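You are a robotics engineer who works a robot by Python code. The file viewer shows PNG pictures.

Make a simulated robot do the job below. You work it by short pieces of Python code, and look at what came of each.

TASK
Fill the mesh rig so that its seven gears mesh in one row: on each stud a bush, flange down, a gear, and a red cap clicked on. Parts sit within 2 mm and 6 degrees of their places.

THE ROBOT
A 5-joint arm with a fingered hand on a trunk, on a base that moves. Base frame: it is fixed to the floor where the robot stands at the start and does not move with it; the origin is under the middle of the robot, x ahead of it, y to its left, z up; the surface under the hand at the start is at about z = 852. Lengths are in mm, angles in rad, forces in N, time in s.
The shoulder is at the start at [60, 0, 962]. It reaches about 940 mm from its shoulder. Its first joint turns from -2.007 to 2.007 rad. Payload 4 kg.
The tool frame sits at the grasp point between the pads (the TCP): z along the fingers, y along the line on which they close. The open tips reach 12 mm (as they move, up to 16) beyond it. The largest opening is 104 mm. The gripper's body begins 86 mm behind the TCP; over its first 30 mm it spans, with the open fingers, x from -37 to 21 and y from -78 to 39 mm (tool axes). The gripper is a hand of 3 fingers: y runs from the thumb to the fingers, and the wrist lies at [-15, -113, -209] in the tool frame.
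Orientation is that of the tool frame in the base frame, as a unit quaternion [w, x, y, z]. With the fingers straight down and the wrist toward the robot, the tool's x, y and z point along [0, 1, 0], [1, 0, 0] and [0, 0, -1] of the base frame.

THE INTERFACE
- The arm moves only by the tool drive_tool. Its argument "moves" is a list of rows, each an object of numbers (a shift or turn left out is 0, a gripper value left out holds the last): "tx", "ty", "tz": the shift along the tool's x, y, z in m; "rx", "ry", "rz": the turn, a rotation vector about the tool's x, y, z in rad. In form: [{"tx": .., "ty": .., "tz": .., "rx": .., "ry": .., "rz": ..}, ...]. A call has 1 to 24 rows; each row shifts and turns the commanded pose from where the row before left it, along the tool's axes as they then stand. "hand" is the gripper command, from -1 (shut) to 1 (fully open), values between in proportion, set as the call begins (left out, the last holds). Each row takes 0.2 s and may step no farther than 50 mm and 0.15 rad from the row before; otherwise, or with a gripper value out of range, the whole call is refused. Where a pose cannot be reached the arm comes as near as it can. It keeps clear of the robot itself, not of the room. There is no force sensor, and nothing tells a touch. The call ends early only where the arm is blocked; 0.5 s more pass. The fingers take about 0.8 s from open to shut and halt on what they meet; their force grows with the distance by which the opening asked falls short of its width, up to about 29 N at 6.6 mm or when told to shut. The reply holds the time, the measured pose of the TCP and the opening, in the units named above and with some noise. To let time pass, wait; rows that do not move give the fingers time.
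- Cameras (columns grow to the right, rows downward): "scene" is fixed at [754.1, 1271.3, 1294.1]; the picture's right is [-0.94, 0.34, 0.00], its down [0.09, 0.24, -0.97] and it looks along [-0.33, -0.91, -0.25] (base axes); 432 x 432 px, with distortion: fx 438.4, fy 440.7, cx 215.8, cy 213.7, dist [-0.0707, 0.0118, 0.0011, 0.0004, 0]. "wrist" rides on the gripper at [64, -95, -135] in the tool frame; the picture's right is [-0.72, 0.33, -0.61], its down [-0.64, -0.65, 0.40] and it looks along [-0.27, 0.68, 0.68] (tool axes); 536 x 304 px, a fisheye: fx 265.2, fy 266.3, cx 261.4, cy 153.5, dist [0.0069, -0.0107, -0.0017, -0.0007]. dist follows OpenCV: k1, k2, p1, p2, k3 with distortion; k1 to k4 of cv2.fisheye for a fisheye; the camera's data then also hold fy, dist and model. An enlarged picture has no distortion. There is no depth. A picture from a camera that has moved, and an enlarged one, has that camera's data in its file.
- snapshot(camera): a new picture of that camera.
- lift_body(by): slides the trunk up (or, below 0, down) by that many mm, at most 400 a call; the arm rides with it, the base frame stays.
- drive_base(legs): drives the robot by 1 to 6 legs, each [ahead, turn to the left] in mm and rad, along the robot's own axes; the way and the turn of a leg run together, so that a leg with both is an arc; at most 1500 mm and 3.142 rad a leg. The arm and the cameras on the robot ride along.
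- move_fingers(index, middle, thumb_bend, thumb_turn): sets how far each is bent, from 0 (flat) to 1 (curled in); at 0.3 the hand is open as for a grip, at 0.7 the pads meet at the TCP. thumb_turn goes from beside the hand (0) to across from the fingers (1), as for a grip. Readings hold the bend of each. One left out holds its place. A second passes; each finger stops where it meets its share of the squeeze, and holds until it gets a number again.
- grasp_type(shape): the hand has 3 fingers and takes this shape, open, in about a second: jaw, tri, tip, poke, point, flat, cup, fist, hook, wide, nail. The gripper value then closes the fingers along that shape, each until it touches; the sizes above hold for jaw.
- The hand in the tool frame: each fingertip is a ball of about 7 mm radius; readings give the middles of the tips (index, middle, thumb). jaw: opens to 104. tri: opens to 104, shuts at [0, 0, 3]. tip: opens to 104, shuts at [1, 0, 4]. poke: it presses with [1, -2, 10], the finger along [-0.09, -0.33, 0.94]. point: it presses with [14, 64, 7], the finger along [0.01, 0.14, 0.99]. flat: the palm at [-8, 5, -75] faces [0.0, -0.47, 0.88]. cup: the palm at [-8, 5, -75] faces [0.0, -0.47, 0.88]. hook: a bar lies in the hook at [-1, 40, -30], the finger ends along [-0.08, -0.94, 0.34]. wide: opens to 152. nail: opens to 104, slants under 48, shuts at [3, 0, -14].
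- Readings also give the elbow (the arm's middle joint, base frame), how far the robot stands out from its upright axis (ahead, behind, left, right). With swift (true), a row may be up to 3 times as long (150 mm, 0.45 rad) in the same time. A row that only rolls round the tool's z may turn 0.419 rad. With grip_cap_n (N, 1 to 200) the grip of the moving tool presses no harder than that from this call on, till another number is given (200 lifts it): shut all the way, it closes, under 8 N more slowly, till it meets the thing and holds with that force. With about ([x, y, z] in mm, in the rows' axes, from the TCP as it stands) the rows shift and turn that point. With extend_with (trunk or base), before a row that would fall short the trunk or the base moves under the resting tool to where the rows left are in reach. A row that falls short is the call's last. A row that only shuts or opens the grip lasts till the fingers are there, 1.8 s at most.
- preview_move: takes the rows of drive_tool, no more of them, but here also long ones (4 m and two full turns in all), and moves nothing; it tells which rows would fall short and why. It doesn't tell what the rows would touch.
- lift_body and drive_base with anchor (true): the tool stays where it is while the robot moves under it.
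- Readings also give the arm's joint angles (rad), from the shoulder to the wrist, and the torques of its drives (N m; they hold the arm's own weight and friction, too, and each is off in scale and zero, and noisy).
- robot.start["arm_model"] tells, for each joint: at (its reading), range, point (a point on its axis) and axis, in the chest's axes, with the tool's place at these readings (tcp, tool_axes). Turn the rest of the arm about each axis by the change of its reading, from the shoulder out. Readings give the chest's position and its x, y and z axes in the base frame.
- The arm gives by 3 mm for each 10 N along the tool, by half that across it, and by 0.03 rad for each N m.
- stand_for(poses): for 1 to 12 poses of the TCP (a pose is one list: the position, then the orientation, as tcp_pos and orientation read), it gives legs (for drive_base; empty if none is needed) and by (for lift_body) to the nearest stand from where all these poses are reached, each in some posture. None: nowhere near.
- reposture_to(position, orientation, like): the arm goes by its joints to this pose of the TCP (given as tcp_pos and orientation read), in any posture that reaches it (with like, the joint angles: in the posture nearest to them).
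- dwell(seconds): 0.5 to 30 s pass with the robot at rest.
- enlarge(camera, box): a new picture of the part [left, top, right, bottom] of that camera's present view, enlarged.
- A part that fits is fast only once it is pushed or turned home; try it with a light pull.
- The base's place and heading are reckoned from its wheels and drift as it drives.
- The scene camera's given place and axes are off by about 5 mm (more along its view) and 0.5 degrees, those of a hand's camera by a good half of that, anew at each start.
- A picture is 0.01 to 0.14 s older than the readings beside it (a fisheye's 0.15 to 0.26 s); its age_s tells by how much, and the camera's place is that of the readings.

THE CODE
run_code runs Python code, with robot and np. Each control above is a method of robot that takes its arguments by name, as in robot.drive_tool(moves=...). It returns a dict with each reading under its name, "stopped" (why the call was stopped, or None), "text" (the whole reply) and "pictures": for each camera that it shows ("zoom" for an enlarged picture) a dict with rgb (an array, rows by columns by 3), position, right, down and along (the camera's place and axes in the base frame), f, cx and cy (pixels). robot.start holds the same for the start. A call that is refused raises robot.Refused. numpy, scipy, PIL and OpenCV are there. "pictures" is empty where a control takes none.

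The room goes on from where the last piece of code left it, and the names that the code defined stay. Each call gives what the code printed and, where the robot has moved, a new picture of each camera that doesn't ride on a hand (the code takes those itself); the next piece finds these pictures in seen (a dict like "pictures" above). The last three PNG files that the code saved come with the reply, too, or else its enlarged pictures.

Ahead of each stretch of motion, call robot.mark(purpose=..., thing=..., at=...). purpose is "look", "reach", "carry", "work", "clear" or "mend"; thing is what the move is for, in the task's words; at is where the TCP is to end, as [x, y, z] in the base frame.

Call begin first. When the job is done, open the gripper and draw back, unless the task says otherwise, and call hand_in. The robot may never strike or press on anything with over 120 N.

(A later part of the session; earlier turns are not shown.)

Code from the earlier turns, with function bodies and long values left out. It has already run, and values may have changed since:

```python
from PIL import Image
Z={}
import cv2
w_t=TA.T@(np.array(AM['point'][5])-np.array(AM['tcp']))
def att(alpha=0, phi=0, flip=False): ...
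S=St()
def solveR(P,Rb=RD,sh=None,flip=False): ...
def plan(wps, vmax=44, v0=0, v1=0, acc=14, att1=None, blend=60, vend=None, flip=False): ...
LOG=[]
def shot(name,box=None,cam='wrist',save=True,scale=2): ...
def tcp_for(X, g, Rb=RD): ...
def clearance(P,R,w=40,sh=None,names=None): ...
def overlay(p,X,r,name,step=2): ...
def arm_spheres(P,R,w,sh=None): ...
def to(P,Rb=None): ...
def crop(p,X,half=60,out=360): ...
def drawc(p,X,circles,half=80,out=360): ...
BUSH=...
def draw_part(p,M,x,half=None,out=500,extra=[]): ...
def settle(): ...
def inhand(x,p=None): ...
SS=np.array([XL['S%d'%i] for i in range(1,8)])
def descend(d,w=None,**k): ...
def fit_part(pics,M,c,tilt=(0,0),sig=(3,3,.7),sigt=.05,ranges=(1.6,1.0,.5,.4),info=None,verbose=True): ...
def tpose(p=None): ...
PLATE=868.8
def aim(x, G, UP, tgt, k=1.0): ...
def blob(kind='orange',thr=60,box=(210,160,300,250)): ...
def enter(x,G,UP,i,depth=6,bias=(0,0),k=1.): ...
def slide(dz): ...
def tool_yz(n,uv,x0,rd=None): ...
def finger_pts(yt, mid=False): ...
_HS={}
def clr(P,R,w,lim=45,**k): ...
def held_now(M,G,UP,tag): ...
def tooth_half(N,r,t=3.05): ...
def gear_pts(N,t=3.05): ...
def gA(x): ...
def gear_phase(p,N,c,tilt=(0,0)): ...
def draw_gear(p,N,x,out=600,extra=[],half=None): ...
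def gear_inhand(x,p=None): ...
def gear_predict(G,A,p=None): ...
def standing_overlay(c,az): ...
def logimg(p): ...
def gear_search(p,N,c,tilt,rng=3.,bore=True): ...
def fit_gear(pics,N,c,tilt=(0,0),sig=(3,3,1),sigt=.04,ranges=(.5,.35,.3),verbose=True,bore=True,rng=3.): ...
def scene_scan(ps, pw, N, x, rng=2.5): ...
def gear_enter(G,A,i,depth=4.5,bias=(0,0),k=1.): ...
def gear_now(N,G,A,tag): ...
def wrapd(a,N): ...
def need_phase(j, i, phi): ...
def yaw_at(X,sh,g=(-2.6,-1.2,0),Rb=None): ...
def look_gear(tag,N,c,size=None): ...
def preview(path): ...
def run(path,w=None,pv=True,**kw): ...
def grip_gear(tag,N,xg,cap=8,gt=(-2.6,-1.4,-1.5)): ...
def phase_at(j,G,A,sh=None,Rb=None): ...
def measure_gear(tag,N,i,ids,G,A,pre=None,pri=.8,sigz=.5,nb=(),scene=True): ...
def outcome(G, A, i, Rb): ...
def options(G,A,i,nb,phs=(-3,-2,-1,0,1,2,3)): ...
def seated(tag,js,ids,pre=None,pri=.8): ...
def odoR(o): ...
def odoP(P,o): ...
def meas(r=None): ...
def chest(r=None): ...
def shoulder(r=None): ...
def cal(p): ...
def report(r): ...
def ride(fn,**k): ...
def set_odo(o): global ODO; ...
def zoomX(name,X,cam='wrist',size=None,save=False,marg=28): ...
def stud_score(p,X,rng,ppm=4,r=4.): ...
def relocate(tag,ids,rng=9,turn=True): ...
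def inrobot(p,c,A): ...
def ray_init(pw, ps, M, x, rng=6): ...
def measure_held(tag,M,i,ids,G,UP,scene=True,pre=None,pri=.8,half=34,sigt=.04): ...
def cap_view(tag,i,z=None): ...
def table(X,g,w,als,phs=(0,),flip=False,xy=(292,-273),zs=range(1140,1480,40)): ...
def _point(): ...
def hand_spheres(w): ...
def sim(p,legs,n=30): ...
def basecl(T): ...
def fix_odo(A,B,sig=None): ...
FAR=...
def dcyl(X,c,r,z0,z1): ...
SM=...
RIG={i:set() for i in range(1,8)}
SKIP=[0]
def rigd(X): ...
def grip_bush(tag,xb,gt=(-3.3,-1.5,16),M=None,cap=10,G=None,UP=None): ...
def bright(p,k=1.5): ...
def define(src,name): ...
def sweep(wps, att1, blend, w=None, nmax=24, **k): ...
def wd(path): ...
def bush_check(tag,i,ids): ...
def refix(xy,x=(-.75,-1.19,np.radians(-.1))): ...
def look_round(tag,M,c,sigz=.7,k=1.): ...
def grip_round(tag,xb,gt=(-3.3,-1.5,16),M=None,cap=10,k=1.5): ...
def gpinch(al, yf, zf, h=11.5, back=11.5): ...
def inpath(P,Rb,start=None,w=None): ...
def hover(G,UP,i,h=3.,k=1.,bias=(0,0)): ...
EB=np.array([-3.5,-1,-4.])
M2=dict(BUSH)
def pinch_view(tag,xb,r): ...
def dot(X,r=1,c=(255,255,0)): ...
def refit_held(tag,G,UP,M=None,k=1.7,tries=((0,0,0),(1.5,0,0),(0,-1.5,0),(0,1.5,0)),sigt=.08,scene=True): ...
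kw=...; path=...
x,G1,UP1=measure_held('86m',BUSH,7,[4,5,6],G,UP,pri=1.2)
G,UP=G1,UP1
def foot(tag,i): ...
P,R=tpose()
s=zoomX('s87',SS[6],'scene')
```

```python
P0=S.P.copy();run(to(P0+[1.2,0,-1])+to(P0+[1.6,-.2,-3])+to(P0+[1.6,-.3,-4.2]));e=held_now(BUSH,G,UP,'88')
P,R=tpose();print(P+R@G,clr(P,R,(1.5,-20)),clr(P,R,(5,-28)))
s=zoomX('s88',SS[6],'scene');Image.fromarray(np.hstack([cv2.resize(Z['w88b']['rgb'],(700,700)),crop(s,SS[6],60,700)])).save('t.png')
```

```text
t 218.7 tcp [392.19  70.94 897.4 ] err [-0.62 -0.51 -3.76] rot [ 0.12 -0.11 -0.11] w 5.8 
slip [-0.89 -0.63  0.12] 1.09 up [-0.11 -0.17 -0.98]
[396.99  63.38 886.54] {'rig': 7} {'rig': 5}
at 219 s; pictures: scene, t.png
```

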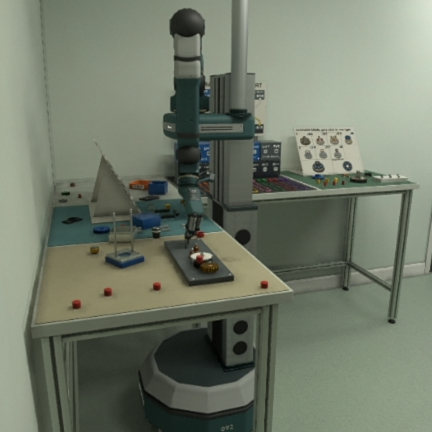

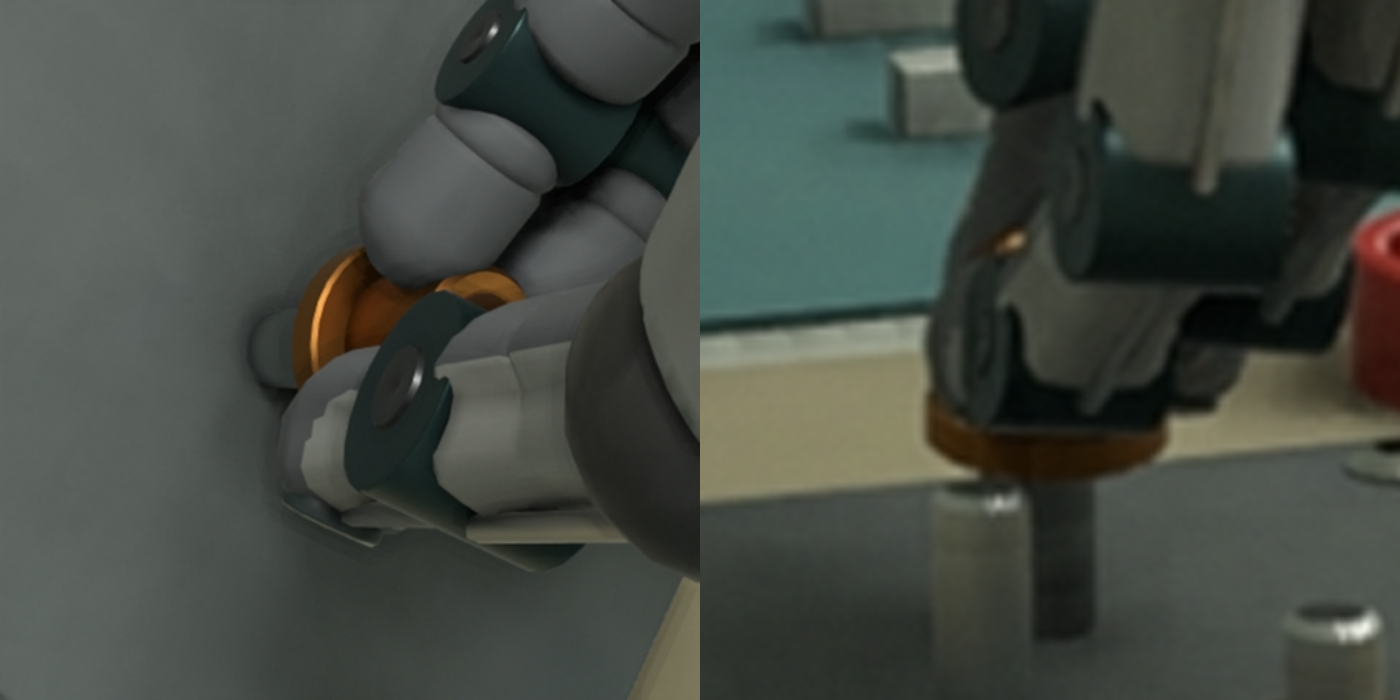

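```python
robot.mark(purpose='clear',thing='bush',at=[*map(float,S.P[:2]),930.])
r=robot.move_fingers(index=.705,middle=.705,thumb_bend=.45);report(r);print(r['bend'],r['fingertips']);S.w=(6,-40)
bush_check('89',7,[5]);RIG[7]={'b'};SKIP[0]=0
SM.pop('B5',None)
for ph in(0,-3,-6,-9,-12):
    s=f' ph{ph}: '
    for al in(20,22,24,26,28,30):
        Rb=att(np.radians(al),np.radians(ph));P=tcp_for([*FAR['B5'],851],gpinch(al,-3.5,-4.1,10.3,13.6),Rb);c=clearance(P,solveR(P,Rb),(-3.5,-42));s+=f'a{al}: w{c["wall"]:.0f}/c{min(c["card"],c["cardleg"]):.0f}/s{c["small"]:.0f}  '
    print(s)
```

```text
t 220.0 tcp [391.88  70.34 896.5 ] err [-0.92 -1.11 -4.66] rot [ 0.24  0.01 -0.11] w 34.1 
[0.7, 0.7, 0.45, 1.0] [[5.9, 6.5, 3.7], [-11.6, 6.6, 3.5], [-4.3, -40.8, 4.3]]
 stud 5 [-0.03 -0.48  0.  ] 4.93 0.24 False
 camera shift [0. 0. 0.]
fit [397.12  62.12 871.1 ] tilt [ 0.26 -0.72] n [167, 34] sd [0.17 0.12 0.33 0.23 0.27] cam [ 0.  0. -0.] cost 7.1
bush off [-0.38 -0.55  2.3 ]
 ph0: a20: w62/c-10/s19  a22: w61/c-6/s18  a24: w60/c-2/s17  a26: w59/c0/s16  a28: w58/c2/s15  a30: w57/c1/s14  
 ph-3: a20: w52/c-4/s19  a22: w50/c-0/s18  a24: w47/c4/s18  a26: w45/c7/s18  a28: w41/c10/s18  a30: w38/c12/s21  
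 ph-6: a20: w45/c-0/s23  a22: w43/c4/s24  a24: w40/c8/s25  a26: w38/c12/s28  a28: w36/c16/s32  a30: w34/c19/s33  
 ph-9: a20: w42/c1/s30  a22: w40/c6/s32  a24: w38/c10/s35  a26: w37/c14/s34  a28: w36/c17/s28  a30: w34/c20/s22  
 ph-12: a20: w41/c1/s37  a22: w40/c5/s34  a24: w39/c9/s30  a26: w38/c12/s25  a28: w36/c15/s21  a30: w36/c17/s16
at 220 s; pictures: scene, t.png
```

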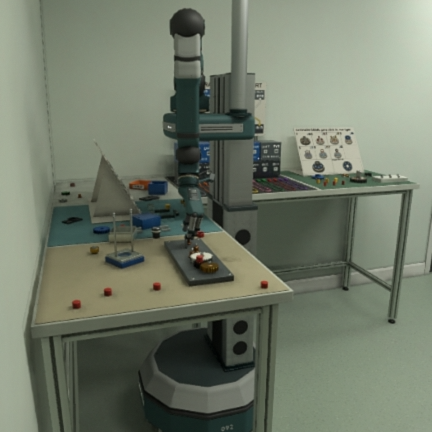

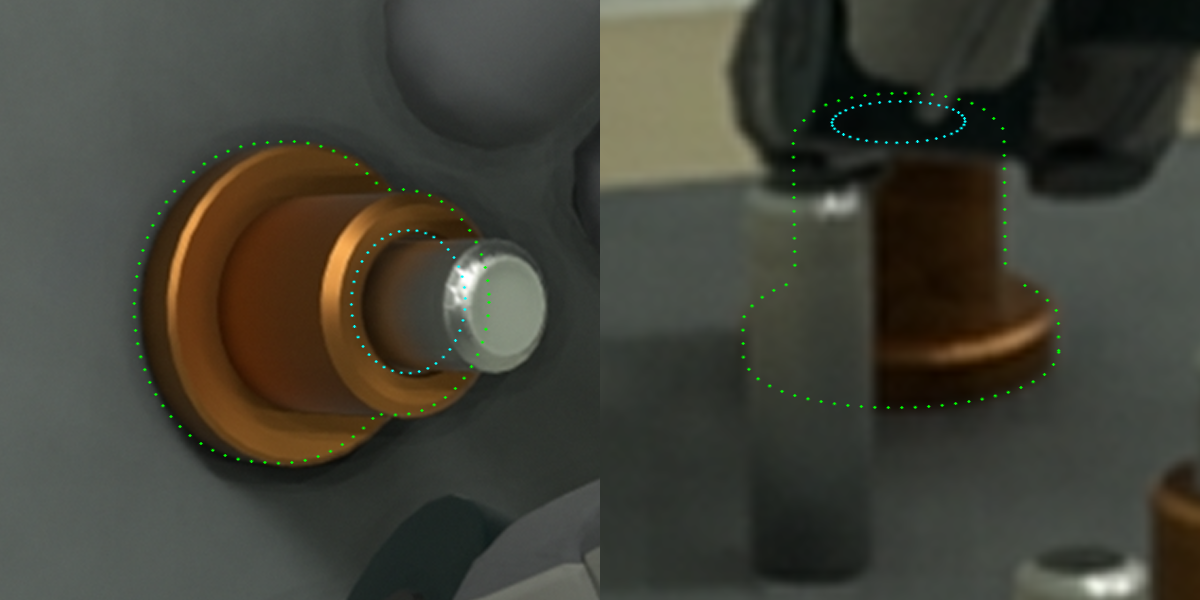

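```python
sh0=shoulder()[0]
def search(X,g,w,als,phs,zs=(1260,1300,1340,1380,1420,1470),xy=None,names=('wall','card','cardleg'),show=True,flip=False):
    out={}
    for al in als:
        row=[]
        for z in zs:
            sh=np.r_[sh0[:2] if xy is None else xy,z];b=(-99,0)
            for ph in phs:
                Rb=att(np.radians(al),np.radians(ph));gg=g(al) if callable(g) else g;P=np.array(X,float)
                for _ in range(3): R=solveR(P,Rb,sh,flip);P=np.array(X)-R@np.array(gg)
                if np.linalg.norm(P+R@w_t-sh)>690: continue
                c=min(clearance(P,R,w,sh,names).values())
                if c>b[0]: b=(c,ph)
            row.append('%4.0f(%3d)'%b);out[al,z]=b
        if show: print('  a%3d'%al,*row)
    return out
print('B5');search([*FAR['B5'],851],lambda al:gpinch(al,-6,-5.8,10.3,13.6),(-6,-44),(18,21,24,27,30),range(-15,7,3))
print('point',_HS['point'][np.argmax(_HS['point'][:,2])])
for k in('grey','green','brown'):
    print(k);search([*FAR[k],865],(14,63,0),'point',(10,20,25,30,35,40,45),range(-21,22,3))
```

```text
B5
  a 18   -5( -9)   -4( -9)   -3( -9)   -4( -9)   -5(-12)  -11(-15)
  a 21    2( -9)    3( -9)    3( -9)    3( -9)    1(-12)  -99(  0)
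  a 24    8( -9)    9( -9)    9( -9)    8( -9)    5(-12)  -99(  0)
  a 27   14( -9)   15( -9)   15( -9)   13( -9)    9(-12)  -99(  0)
  a 30   19( -9)   20( -9)   20( -9)   18( -9)   13(-12)  -99(  0)
point [14.  63.   0.   7.5]
grey
  a 10  -12( -6)  -11( -6)  -11( -6)  -11( -6)  -11( -6)  -11( -6)
  a 20   19( -6)   19( -6)   19( -6)   19( -6)   19( -6)   19( -6)
  a 25   36( -6)   37( -6)   37( -6)   37( -6)   37( -6)   37( -6)
  a 30   40(  0)   40(  0)   40(  0)   40(  0)   40(  0)   40(  0)
  a 35   34(  0)   34(  0)   34(  0)   34(  0)   34(  0)   34(  0)
  a 40   25( 18)   25( 18)   25( 18)   25( 18)   25( 18)   25( 18)
  a 45   27(-18)   27(-18)   27(-18)   27(-18)   27(-18)   27(-18)
green
  a 10  -11( -9)  -10( -9)   -9( -6)   -9( -6)  -11( -6)  -25(  9)
  a 20   21( -6)   22( -6)   22( -6)   20( -6)    5(-21)  -18( 21)
  a 25   31( -6)   31( -3)   28(  0)   22(  6)   10( 12)  -99(  0)
  a 30   32(-15)   31(-18)   27(-21)   17( 15)   14( 15)  -99(  0)
  a 35   33(-18)   33(-18)   30(-21)   18( 18)   15( 18)  -99(  0)
  a 40   33(-21)   34(-21)   23( 18)   22( 18)   20( 18)  -99(  0)
  a 45   33(-21)   34(-21)   33(-21)   21( 18)   21( 18)  -99(  0)
brown
  a 10   -0(-18)   -0(-18)   -0(-18)   -0(-18)   -0(-18)   -0(-18)
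  a 20   16(-18)   16(-18)   16(-18)   16(-18)   16(-18)   16(-18)
  a 25   26(-18)   26(-18)   26(-18)   26(-18)   26(-18)   26(-18)
  a 30   33(-18)   33(-18)   33(-18)   33(-18)   33(-18)   33(-18)
  a 35   47(-12)   47(-12)   47(-12)   47(-12)   47(-12)   47(-12)
  a 40   53( -9)   55( -9)   55( -9)   55( -9)   55( -9)   53( -9)
  a 45   39( -6)   39( -6)   39( -6)   39( -6)   39( -6)   39( -6)
at 220 s; pictures: none, as the robot has not moved
```

```python
SKIP[0]=6
for al,ph in((17,-8),(20,-8),(20,-14),(24,-10)):
    Rb=att(np.radians(al),np.radians(ph));g=gpinch(al,-4,-5,11,11);s=''
    for z in(890,887,884,880):
        Q=tcp_for([*SS[5,:2],z],g,Rb);R=solveR(Q,Rb);s+=f' {z}: {clearance(Q,R,(-4,-27))["rig"]:.1f}/{clearance(Q,R,(1,-42))["rig"]:.1f}'
    print(al,ph,s,np.degrees(np.arctan2(R[1,1],R[0,1])).round(),R.T@[0,0,1])
SKIP[0]=0
Rb=att(np.radians(28),np.radians(-7));gp=gpinch(28,-4,-5,10.8,13.6);P=tcp_for([*FAR['B5'],851],gp,Rb);print(P,np.linalg.norm(P+solveR(P,Rb)@w_t-sh0))
for dz in(0,30,80,150,220,300): print('  ',dz,clr(P+[0,0,dz],solveR(P+[0,0,dz],Rb),(-4,-44),lim=60))
P=P-EB+[0,0,42]
path,kw=sweep([S.P+[0,0,70],[580,70,1100],[690,-170,1215],[680,-500,1235],[P[0]+4,P[1]+20,1130],P],Rb,[50,100,160,160,120],w=(6,-40))
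m={k:round(min(clearance(p,r,(6,-40))[k] for p,r,_ in path)) for k in('wall','card','rods')};print(wd(path),m,preview(path))
```

```text
17 -8  890: 6.8/3.4 887: 4.2/1.7 884: 1.6/-0.9 880: -1.6/-4.2 91.0 [-0.14 -0.29 -0.95]
20 -8  890: 6.0/3.1 887: 3.3/0.8 884: 0.7/-1.9 880: -2.2/-4.9 94.0 [-0.14 -0.34 -0.93]
20 -14  890: 4.4/2.1 887: 1.6/-0.8 884: -1.1/-3.4 880: -3.9/-5.9 108.0 [-0.24 -0.33 -0.91]
24 -10  890: 3.2/0.9 887: 0.7/-1.4 884: -1.4/-3.1 880: -3.6/-3.7 106.0 [-0.17 -0.4  -0.9 ]
[ 675.37 -770.62  855.07] 668.4354425506071
   0 {'wall': 35, 'card': 17, 'small': 36}
   30 {'wall': 35, 'card': 34, 'small': 48}
   80 {'wall': 35}
   150 {'wall': 35}
   220 {'wall': 35, 'card': 52}
   300 {'wall': 35}
rows 24 vmax 66 {'wall': 31, 'rig': 14}
325 {'wall': 31, 'card': 47, 'rods': 67} True
at 220 s; pictures: scene
```

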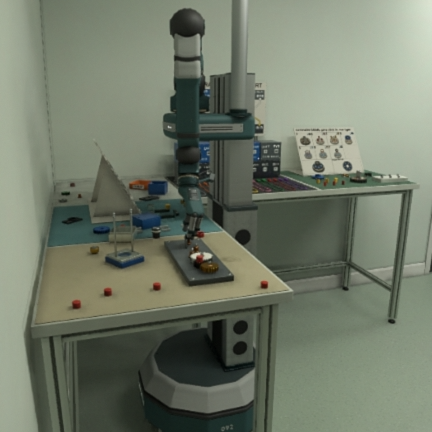

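```python
robot.mark(purpose='reach',thing='bush',at=[*map(float,P[:2]),856.])
run(path,**kw)
r=robot.move_fingers(index=.772,middle=.752,thumb_bend=.43);report(r);S.w=(-4,-44);r=settle();print(r['bend'],r['fingertips'])
shot('w90');shot('s90',cam='scene',save=False);p=shot('s90a',[30,90,150,210],'scene',save=False);overlay(p,*arm_spheres(*meas(),S.w),'t2')
xb=look_round('90',M2,[*FAR['B5'],851],sigz=1.,k=1.7)
P,R=tpose();print([ (R@t).round(1) for t in r['fingertips']])
```

```text
t 225.4 tcp [ 672.87 -771.08  896.5 ] err [-6.   -1.46 -4.57] rot [0.01 0.21 0.02] w 34.2 
t 226.6 tcp [ 672.97 -771.09  896.5 ] err [-5.9  -1.46 -4.57] rot [ 0.04  0.12 -0.15] w 30.5 
t 227.1 tcp [ 673.07 -771.09  896.5 ] err [-5.8  -1.46 -4.57] rot [ 0.04  0.12 -0.15] w 28.0 
[0.73, 0.75, 0.48, 1.0] [[6.3, -0.5, -1.0], [-9.8, -3.5, -5.2], [-5.1, -43.1, 2.1]]
fit [ 661.21 -769.74  851.57] tilt [-0.04 -0.05] n [190, 53] sd [0.03 0.15 0.35 0.11 0.1 ] cam [-0. -0. -0.] cost 14.4
rel [ 5.1  10.61 44.33]
[array([1.5, 6.2, 0.3]), array([-2.6, -8.6,  7.4]), array([-38.6,   6.1,  19. ])]
at 227 s; pictures: scene, w90.png, t2.png, t.png
```

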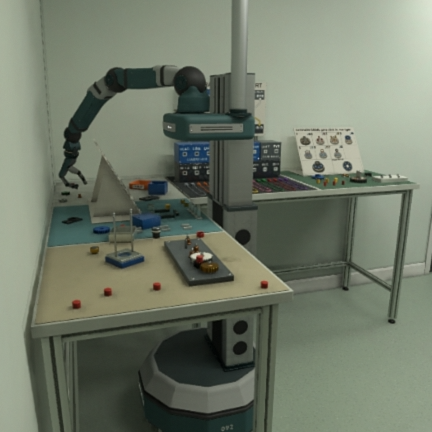

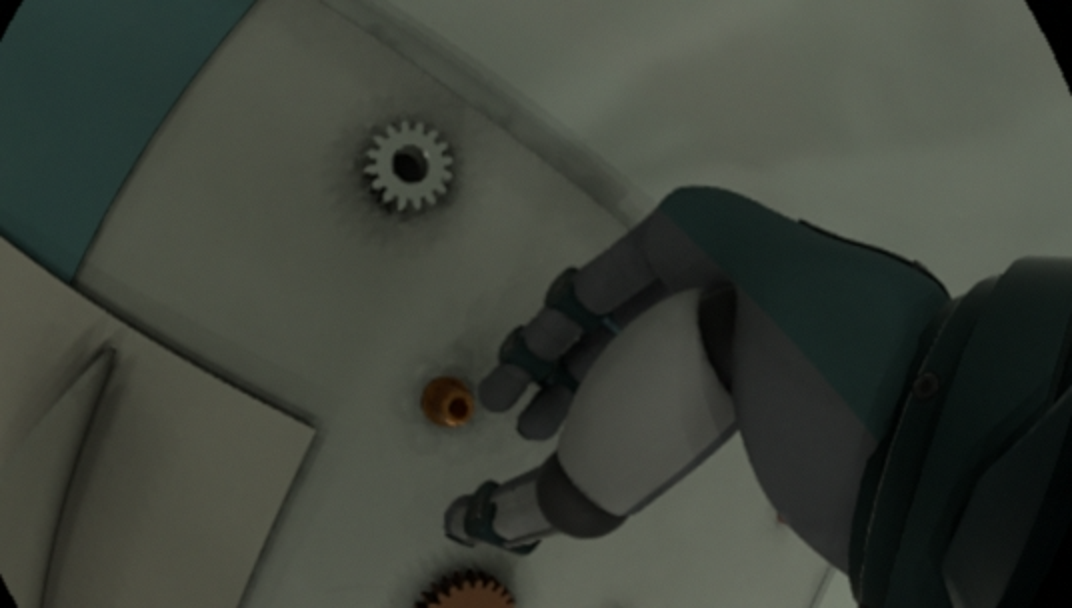

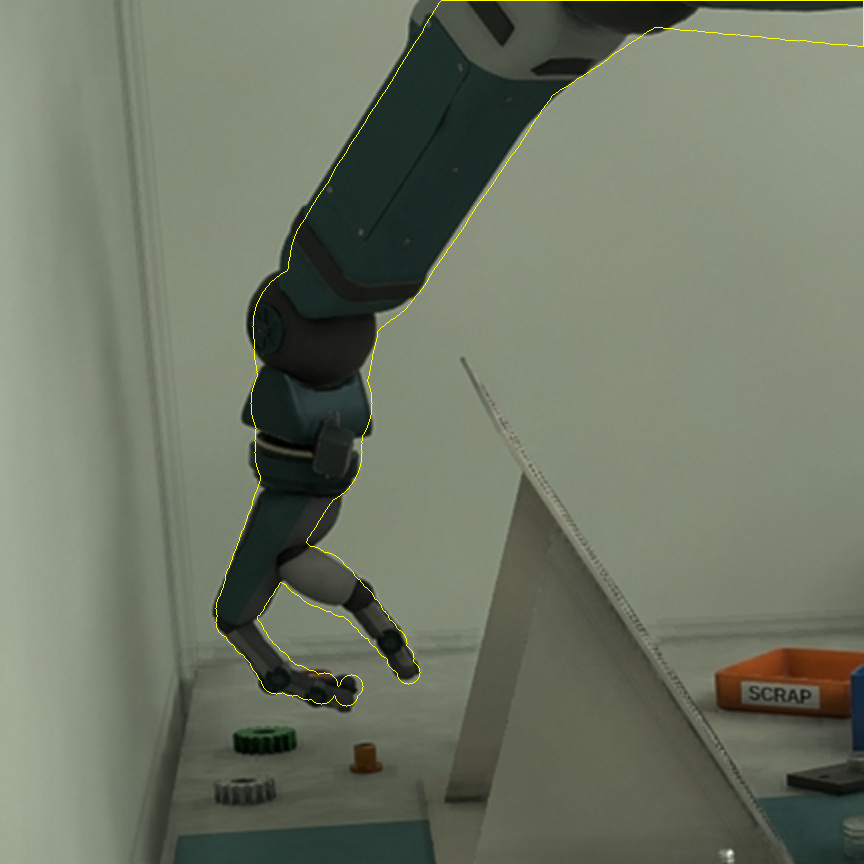

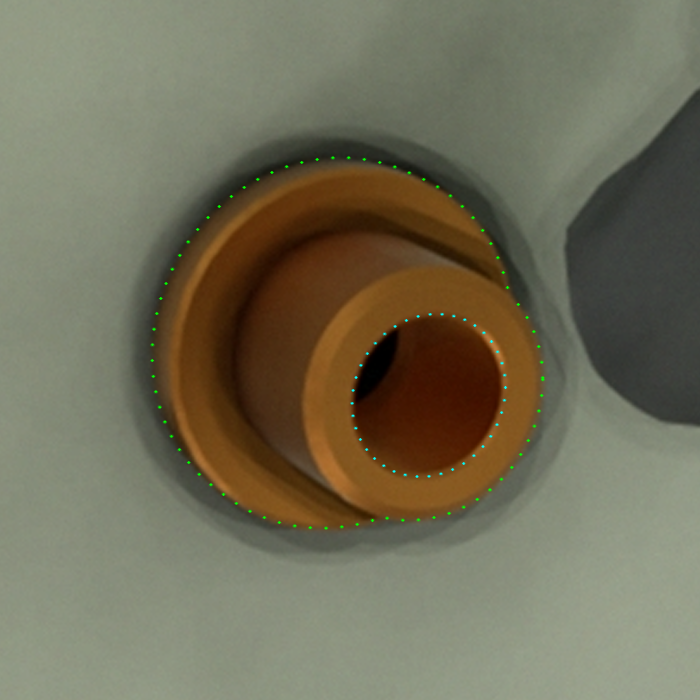

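```python
p=bright(shot('w90f',[220,120,340,240],save=False),2.0);s=bright(shot('s90f',[50,155,100,205],'scene',save=False),1.6)
Image.fromarray(np.hstack([cv2.resize(p['rgb'],(800,800),interpolation=cv2.INTER_CUBIC),cv2.resize(s['rgb'],(800,800),interpolation=cv2.INTER_CUBIC)])).save('t.png')
print(r['text'])
seenb=set()
for _,_,q in LOG:
    k=(q.get('shape'),tuple(q['bend']))
    if k not in seenb and max(q['bend'][:2])>.69: seenb.add(k);print(q['time_s'],k,q['fingertips'])
```

```text
time_s: 227.1
tcp_pos: [693.5, -760.2, 896.5]
orientation: [-0.152, 0.764, 0.595, -0.198]
width: 28.0
shape: fingers
bend: [0.73, 0.75, 0.48, 1.0]
fingertips: [[6.3, -0.5, -1.0], [-9.8, -3.5, -5.2], [-5.1, -43.1, 2.1]]
joint angles: [0.848, 1.412, 0.0, 0.934, 0.0, 0.6, -0.672]
joint torques: [-0.18, -23.82, 0.13, -4.35, 0.14, -0.18, 0.12]
elbow: [514.5, -531.4, 1355.1]
trunk travel left (down, up): [-853.0, 137.0]
robot x, y, heading: [239.5, -264.7, -0.035]
stands out: [548.0, 286.0, 326.0, 532.0]
chest position: [239.1, -267.2, 1340.0]
chest axes: [[0.9996, -0.0298, 0.0], [0.0298, 0.9996, 0.0001], [0.0, -0.0001, 1.0]]
11.6 ('jaw', (0.7, 0.69, 0.66, 1.0)) [[5.8, 7.3, 3.0], [-10.8, 7.7, 4.2], [-0.2, -13.1, 2.8]]
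16.5 ('jaw', (0.7, 0.7, 0.66, 1.0)) [[6.4, 8.6, 3.1], [-11.5, 7.7, 2.9], [0.4, -13.4, 3.6]]
31.6 ('jaw', (0.7, 0.69, 0.68, 1.0)) [[6.2, 7.0, 3.9], [-11.6, 8.5, 4.8], [-0.1, -12.0, 3.0]]
33.5 ('jaw', (0.7, 0.69, 0.67, 1.0)) [[6.2, 7.0, 3.9], [-11.6, 8.5, 4.8], [1.2, -12.4, 3.3]]
40.7 ('fingers', (0.71, 0.72, 0.51, 1.0)) [[6.3, 5.1, 1.3], [-9.8, 4.1, -0.4], [-2.4, -37.2, 2.7]]
41.2 ('fingers', (0.73, 0.73, 0.54, 1.0)) [[4.4, 0.3, -0.9], [-10.1, 1.1, -0.6], [-2.5, -37.7, 2.9]]
42.4 ('fingers', (0.73, 0.73, 0.53, 1.0)) [[4.4, 0.3, -0.9], [-10.1, 1.1, -0.6], [-2.4, -39.1, 2.8]]
43.7 ('fingers', (0.73, 0.73, 0.69, 1.0)) [[5.7, 1.3, -0.2], [-10.0, 1.6, -0.5], [-0.9, -20.9, 5.7]]
44.2 ('fingers', (0.72, 0.73, 0.7, 1.0)) [[5.2, 0.6, 0.9], [-11.2, 2.3, -1.1], [-0.7, -19.0, 5.4]]
49.7 ('fingers', (0.73, 0.73, 0.7, 1.0)) [[5.2, 0.5, 1.3], [-12.4, 2.2, -1.4], [-0.7, -18.8, 5.3]]
62.5 ('jaw', (0.7, 0.71, 0.7, 1.0)) [[5.9, 6.4, 5.7], [-10.8, 3.5, 4.9], [1.0, -5.2, 3.4]]
63.2 ('jaw', (0.71, 0.71, 0.7, 1.0)) [[5.3, 3.6, 5.2], [-10.6, 1.9, 3.0], [-0.8, -4.1, 2.4]]
134.9 ('jaw', (0.71, 0.66, 0.67, 1.0)) [[5.3, 5.7, 3.2], [-10.7, 13.7, 3.3], [1.6, -10.5, 1.7]]
135.8 ('jaw', (0.71, 0.67, 0.67, 1.0)) [[5.3, 5.7, 3.2], [-10.1, 13.1, 2.7], [1.9, -10.9, 1.6]]
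137.1 ('jaw', (0.7, 0.65, 0.67, 1.0)) [[6.1, 8.9, 3.3], [-10.8, 14.2, 2.7], [0.0, -10.8, 3.0]]
186.4 ('jaw', (0.7, 0.7, 0.65, 1.0)) [[6.5, 8.3, 3.1], [-10.5, 7.1, 4.2], [-0.2, -13.6, 1.6]]
204.3 ('fingers', (0.73, 0.73, 0.52, 1.0)) [[6.4, 1.0, 0.0], [-11.6, 1.0, -2.0], [-2.4, -38.7, 2.9]]
208.6 ('fingers', (0.73, 0.72, 0.7, 1.0)) [[5.1, 0.7, -0.7], [-10.2, 2.5, -0.5], [-1.2, -18.7, 5.1]]
220.0 ('fingers', (0.7, 0.7, 0.45, 1.0)) [[5.9, 6.5, 3.7], [-11.6, 6.6, 3.5], [-4.3, -40.8, 4.3]]
226.6 ('fingers', (0.72, 0.74, 0.48, 1.0)) [[5.5, 1.5, 1.3], [-10.4, -1.6, -4.3], [-5.1, -43.1, 2.1]]
227.1 ('fingers', (0.73, 0.75, 0.48, 1.0)) [[6.3, -0.5, -1.0], [-9.8, -3.5, -5.2], [-5.1, -43.1, 2.1]]
at 227 s; pictures: t.png
```

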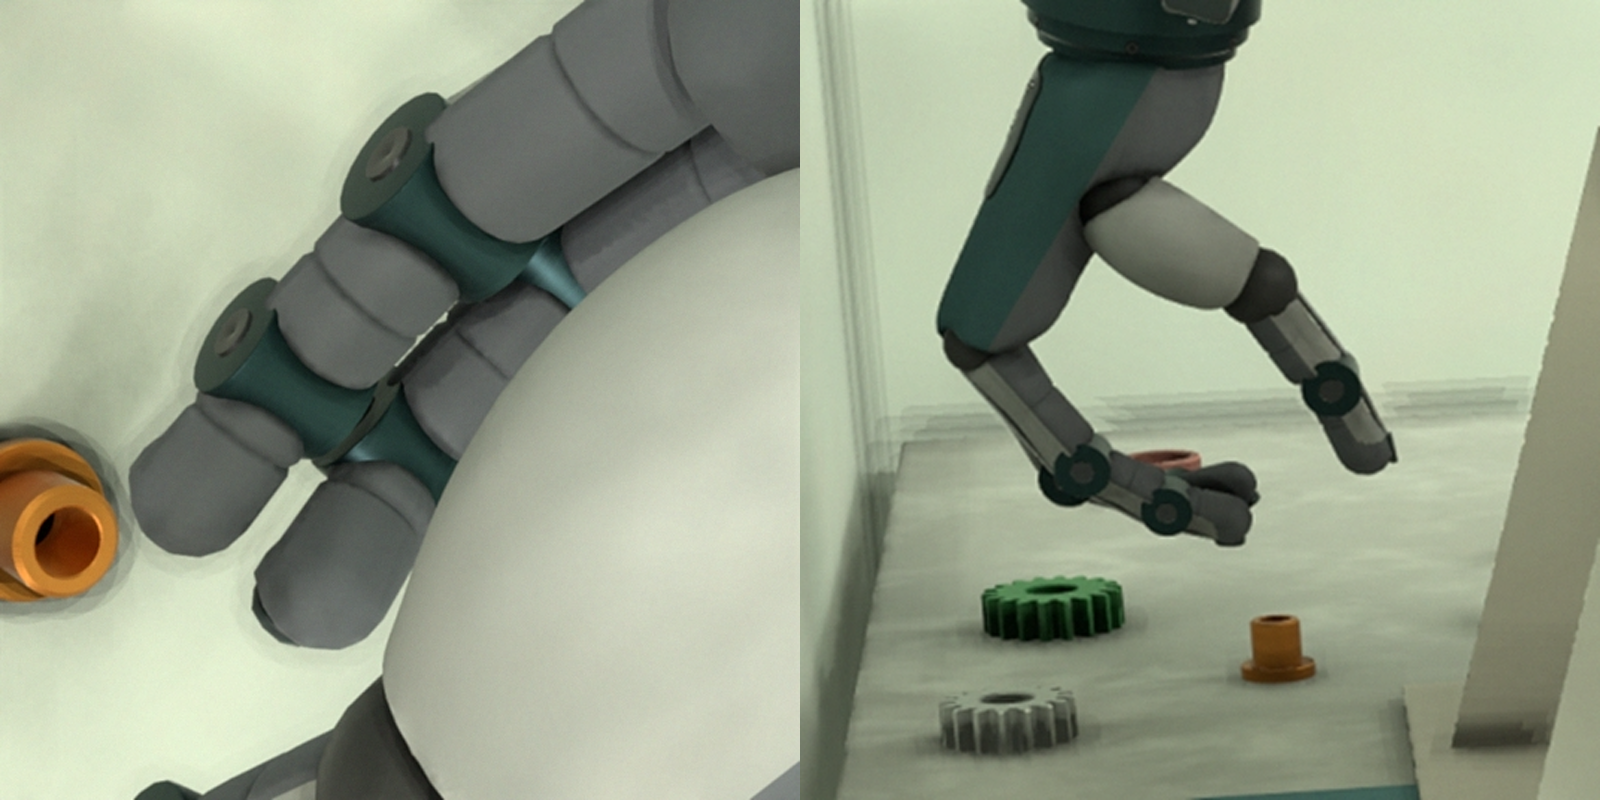

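```python
r=robot.dwell(seconds=1.2);report(r);print(r['bend'],r['fingertips']);P,R=tpose();print([(R@t).round(1) for t in r['fingertips']])
```

```text
t 228.3 tcp [ 673.07 -771.09  896.5 ] err [-5.8  -1.46 -4.57] rot [ 0.04  0.12 -0.15] w 23.6 
[0.77, 0.75, 0.49, 1.0] [[4.3, -6.6, -6.9], [-9.8, -3.5, -5.2], [-5.1, -43.1, 2.1]]
[array([-1.3,  5.8,  8.6]), array([-2.6, -8.6,  7.4]), array([-38.6,   6.1,  19. ])]
at 228 s; pictures: scene
```

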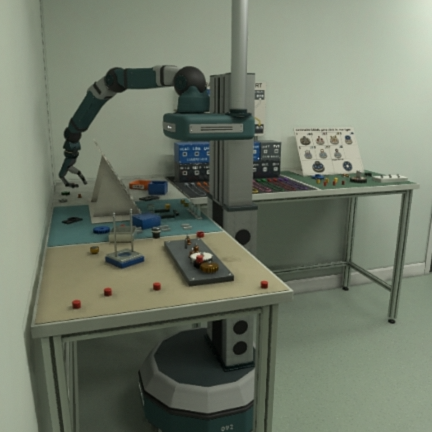

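```python
ft=np.array(r['fingertips']);V=R@((ft[0]+ft[1])/2);Tn=R@[-2.5,-30,4.];f=(V-Tn)*[1,1,0];f/=np.linalg.norm(f);print(V,Tn,f,(R@(ft[0]-ft[1]))@f)
tg=xb[:3]+f*14.5+[0,0,11.8];d=tg-(P+V);print(d)
Pn=P+d;print(clr(Pn,solveR(Pn,S.Rb),(-5,-43),lim=60));X_,r_=arm_spheres(Pn,solveR(Pn,S.Rb),(-5,-43));print('lowest',(X_[:,2]-r_).min()-xb[2])
descend(d);r=settle()
def pinch_view(tag,xb,r):
    shot('w'+tag,save=False);p=bright(zoomX('w'+tag+'b',xb[:3]+[0,0,7],size=84),1.8);x=fit_part([p],M2,xb[:3],xb[3:5],sig=(2,2,.8),sigt=.01,ranges=(2.5,1.5,.8,.5,.4));P,R=tpose(p)
    l=np.cross(f,[0,0,-1.])
    for n,t in zip(('index','middle','thumb'),r['fingertips']): v=P+R@t-x[:3];print(n,'ahead %.1f side %.1f up %.1f'%(v@f,v@l,v[2]))
    s=bright(shot('s'+tag,[45,135,117,207],'scene',save=False),1.4);print('rel',inhand(x,p))
    Image.fromarray(np.hstack([draw_part(p,M2,x,half=40,out=800),cv2.resize(s['rgb'],(800,800),interpolation=cv2.INTER_CUBIC)])).save('t.png');return x
xb=pinch_view('91',xb,r)
```

```text
[-1.95 -1.38  8.  ] [-27.85   5.29  10.89] [ 0.97 -0.25 -0.  ] -2.2518563894905705
[  4.61   0.13 -40.56]
{'wall': 34, 'card': 18, 'small': 36}
lowest 2.230762822424367
t 229.7 tcp [ 679.46 -771.37  857.9 ] err [-4.02 -1.88 -2.61] rot [ 0.13  0.01 -0.44] w 23.4 
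t 230.2 tcp [ 679.56 -771.47  857.6 ] err [-3.92 -1.98 -2.91] rot [ 0.19  0.1  -0.55] w 23.4 
fit [ 661.52 -770.08  851.64] tilt [-0.02 -0.1 ] n [203, 60] sd [0.06 0.15 0.31 0.29 0.22] cam [-0.  0. -0.] cost 13.5
index ahead 14.9 side 7.8 up 12.9
middle ahead 19.3 side -6.1 up 10.7
thumb ahead -21.3 side -1.2 up 23.3
rel (array([ -1.58, -13.43,  12.34]), array([-0.12, -0.47, -0.87]))
at 230 s; pictures: scene, t.png
```

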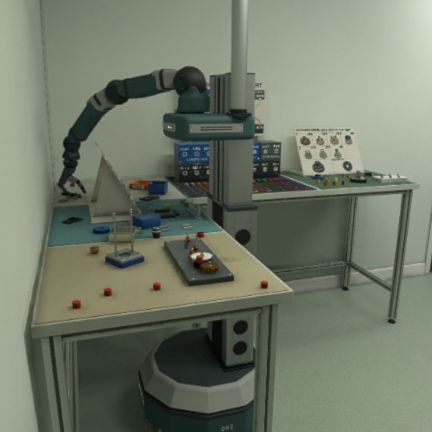

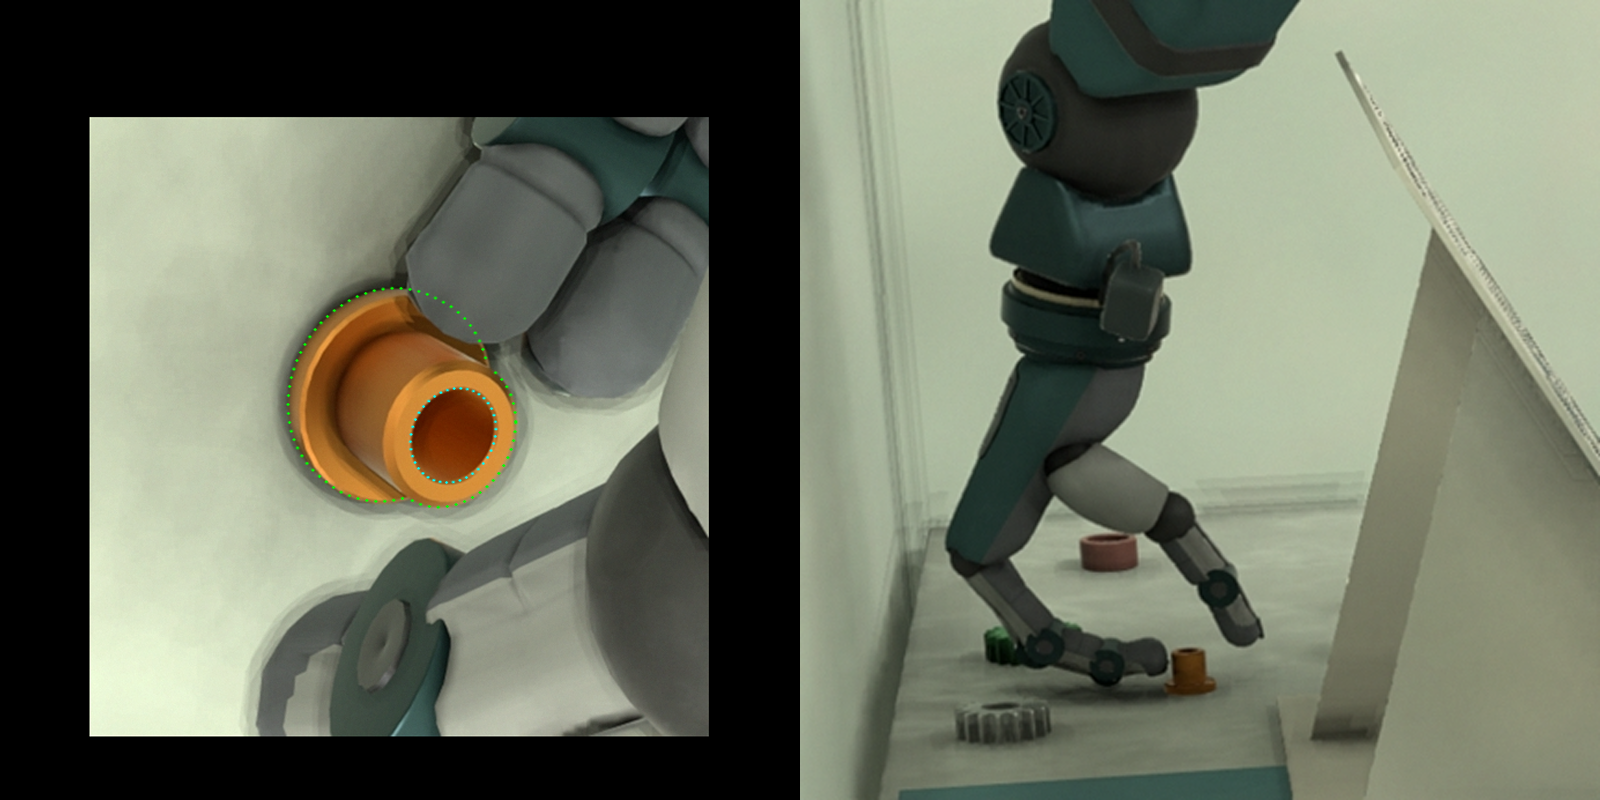

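```python
l=np.cross(f,[0,0,-1.]);d=-4.2*f+.8*l+[0,0,-.4];P0=S.P.copy();run(to(P0+d*.6)+to(P0+d));r=settle();print(r['fingertips']);xb=pinch_view('92',xb,r)
```

```text
t 231.0 tcp [ 674.7  -768.71  856.6 ] err [-4.92 -1.04 -3.51] rot [ 0.04  0.12 -0.35] w 23.4 
t 231.5 tcp [ 674.6  -768.51  856.6 ] err [-5.01 -0.84 -3.51] rot [ 0.13  0.18 -0.37] w 23.4 
[[4.3, -6.6, -6.9], [-9.4, -1.2, -5.4], [-5.1, -43.1, 2.1]]
fit [ 660.46 -770.29  851.84] tilt [-0.12 -0.09] n [195, 60] sd [0.06 0.16 0.31 0.3  0.22] cam [ 0.  0. -0.] cost 14.3
index ahead 12.6 side 9.9 up 12.5
middle ahead 17.0 side -4.1 up 10.4
thumb ahead -23.6 side 0.9 up 22.8
rel (array([ -3.72, -11.53,  11.15]), array([-0.12, -0.47, -0.88]))
at 231 s; pictures: scene, t.png
```

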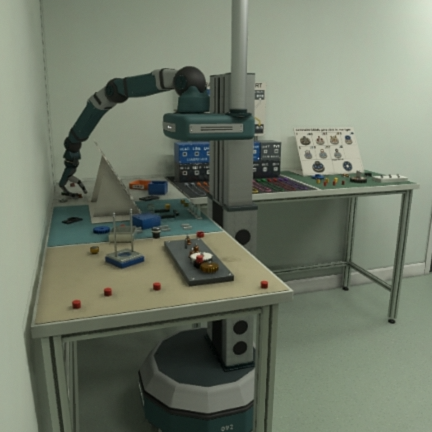

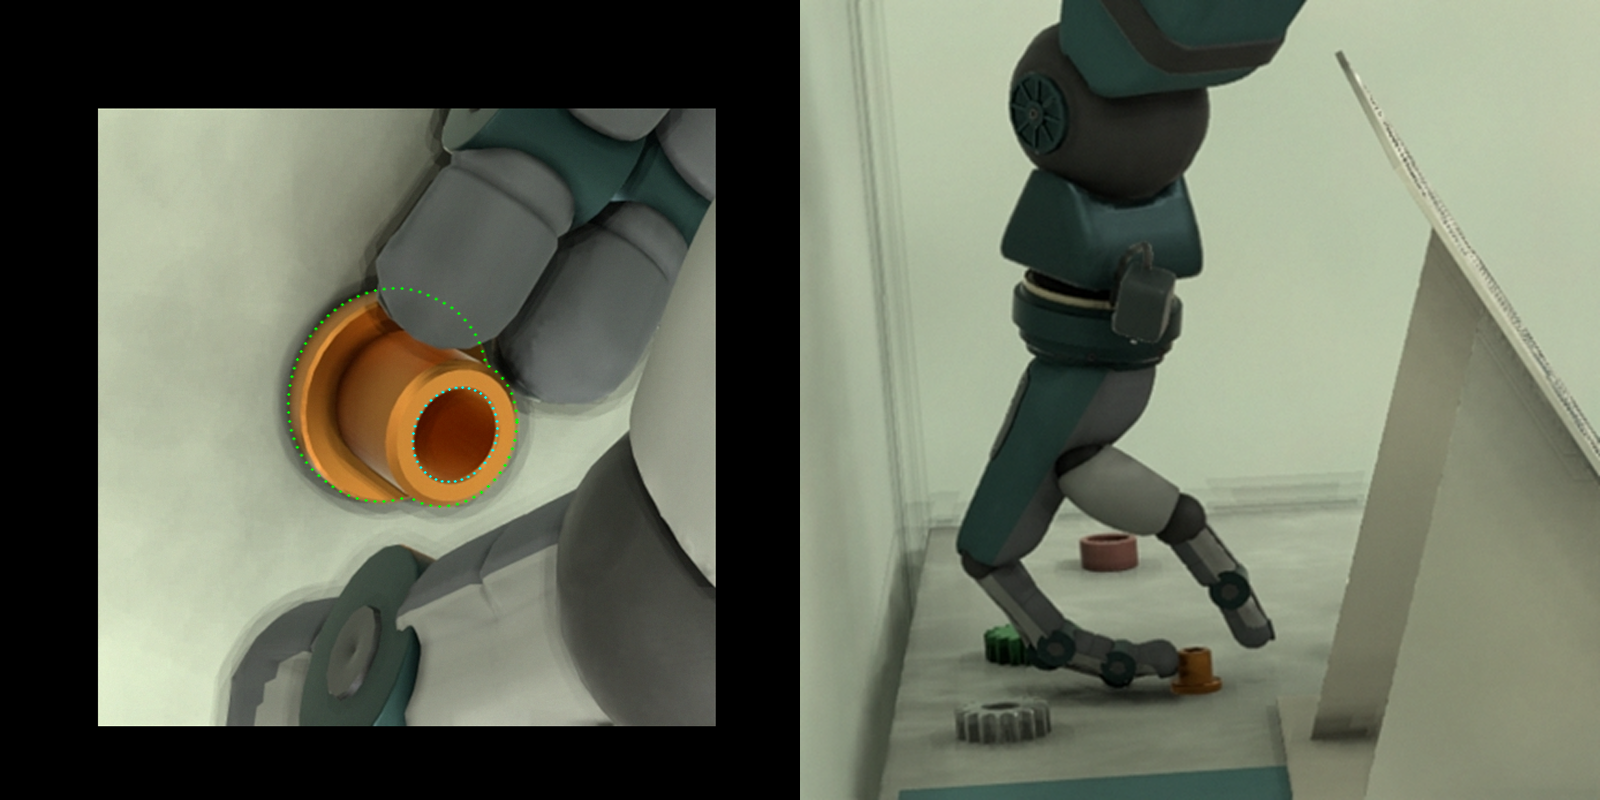

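```python
r=robot.move_fingers(thumb_bend=.68);report(r);print(r['bend'],r['fingertips']);r=settle();S.w=(-4,-27);print(r['bend'],r['fingertips'])
o=refit_held('93',np.array([-3.5,-12.5,10.]),np.array([-.12,-.38,-.92]))
```

```text
t 232.7 tcp [ 676.88 -770.04  856.9 ] err [-2.73 -2.37 -3.21] rot [ 0.13  0.18 -0.37] w 8.7 
[0.77, 0.75, 0.69, 1.0] [[4.3, -6.6, -6.9], [-11.5, -1.5, -5.3], [-3.1, -26.5, 3.8]]
t 233.2 tcp [ 676.98 -770.14  856.7 ] err [-2.64 -2.47 -3.41] rot [ 0.13  0.18 -0.37] w 5.8 
[0.78, 0.74, 0.68, 1.0] [[4.6, -8.5, -8.3], [-9.5, -2.3, -4.1], [0.1, -24.3, 4.0]]
fit [ 660.42 -771.47  853.69] tilt [-0.8   2.96] n [65, 4] sd [0.12 0.31 0.69 1.22 0.59] cam [-0.  0.  0.] cost 1.5
(array([ -4.31, -10.94,   9.4 ]), array([-0.1 , -0.43, -0.9 ]))
fit [ 660.4  -771.53  853.52] tilt [-0.57  2.98] n [68, 4] sd [0.1  0.29 0.61 1.03 0.52] cam [-0.  0.  0.] cost 1.9
(array([ -4.35, -10.86,   9.56]), array([-0.1 , -0.42, -0.9 ]))
fit [ 658.22 -772.12  854.54] tilt [-2.06 11.35] n [34, 4] sd [0.21 0.34 0.69 1.48 0.92] cam [-0.  0. -0.] cost 5.4
(array([ -5.54, -13.03,   9.72]), array([-0.04, -0.3 , -0.95]))
fit [ 660.35 -771.78  852.93] tilt [-0.15  3.14] n [67, 4] sd [0.12 0.3  0.67 1.18 0.59] cam [-0.  0.  0.] cost 1.7
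(array([ -4.53, -10.56,  10.1 ]), array([-0.11, -0.42, -0.9 ]))
at 233 s; pictures: scene, t.png, t2.png
```

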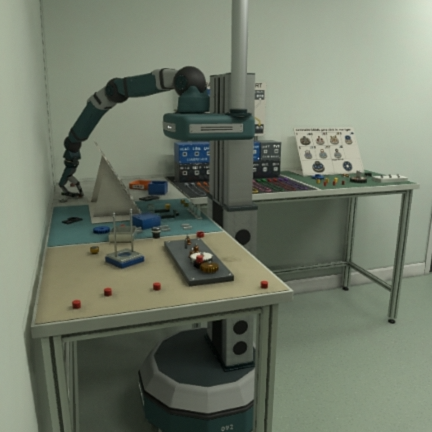

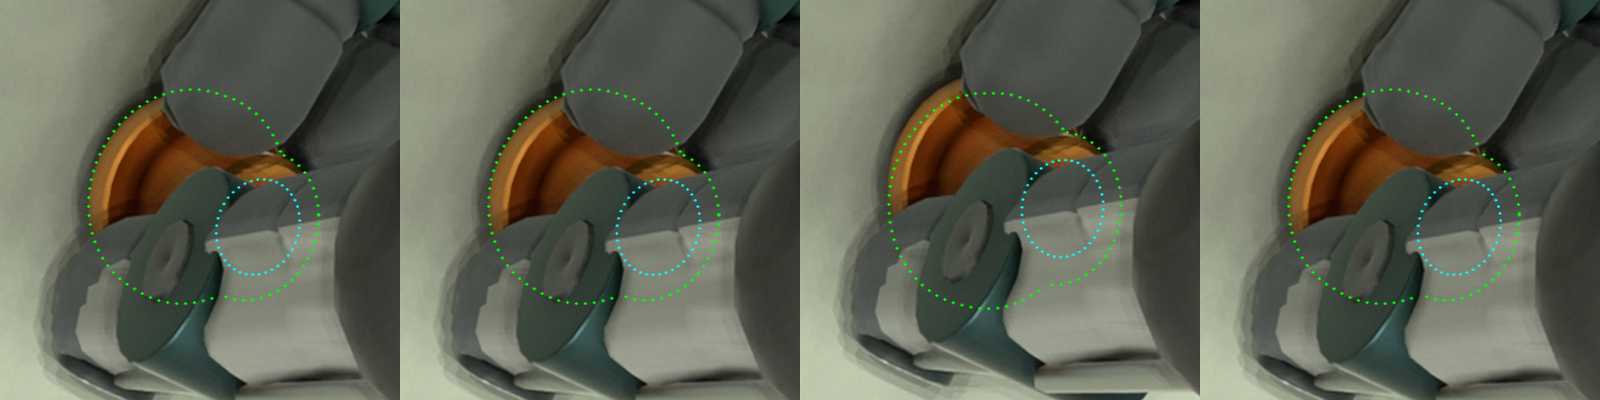

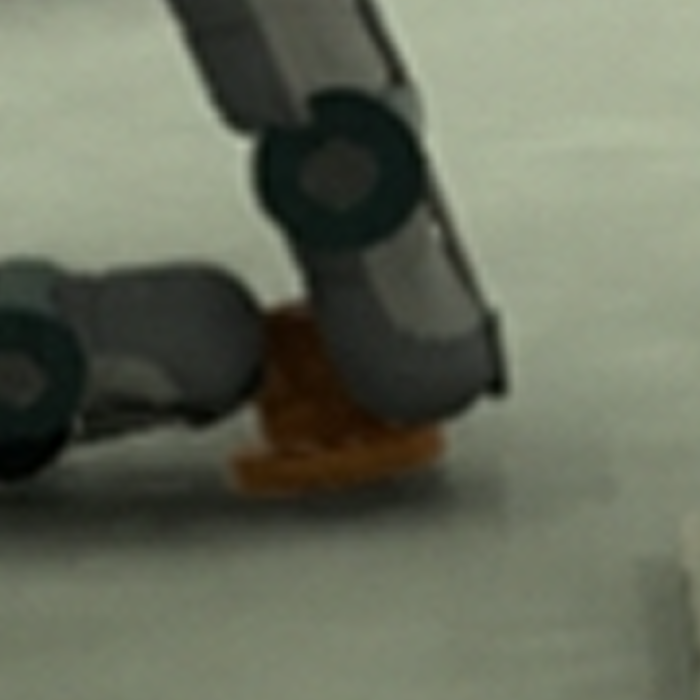

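```python
robot.mark(purpose='carry',thing='bush',at=[415.,110.,897.])
run(plan([S.P+[0,0,40]],acc=9));r=settle();print(r['bend'],r['fingertips'])
o=refit_held('94',np.array([-4.3,-11.5,9.5]),np.array([-.1,-.36,-.93]))
```

```text
t 234.4 tcp [ 675.1  -768.71  896.4 ] err [-4.52 -1.05 -3.71] rot [ 0.11  0.03 -0.36] w 0.3 
t 234.9 tcp [ 675.   -768.71  896.3 ] err [-4.62 -1.04 -3.81] rot [ 0.11  0.03 -0.36] w 0.3 
[0.77, 0.76, 0.69, 1.0] [[5.0, -8.3, -7.4], [-10.1, -6.1, -6.9], [-0.2, -15.7, 3.9]]
fit [ 658.95 -770.56  891.36] tilt [-0.19  6.16] n [16, 0] sd [0.3  0.49 0.69 4.19 4.07] cam [ 0. -0.  0.] cost 2.1
(array([ -4.35, -12.99,  10.32]), array([-0.09, -0.37, -0.92]))
fit [ 660.48 -769.57  891.2 ] tilt [0.44 6.78] n [18, 0] sd [0.42 0.51 0.7  4.44 4.53] cam [ 0.  0. -0.] cost 1.7
(array([ -3.03, -11.87,   9.72]), array([-0.1 , -0.36, -0.93]))
fit [ 658.79 -770.23  892.08] tilt [0.66 6.7 ] n [16, 0] sd [0.31 0.48 0.69 4.06 4.17] cam [ 0. -0. -0.] cost 1.6
(array([ -4.16, -13.55,   9.77]), array([-0.1 , -0.36, -0.93]))
fit [ 658.98 -770.84  890.66] tilt [-0.08  5.62] n [19, 0] sd [0.31 0.48 0.69 4.2  4.  ] cam [ 0. -0.  0.] cost 2.5
(array([ -4.54, -12.57,  10.92]), array([-0.1 , -0.38, -0.92]))
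at 235 s; pictures: scene, t.png, t2.png
```

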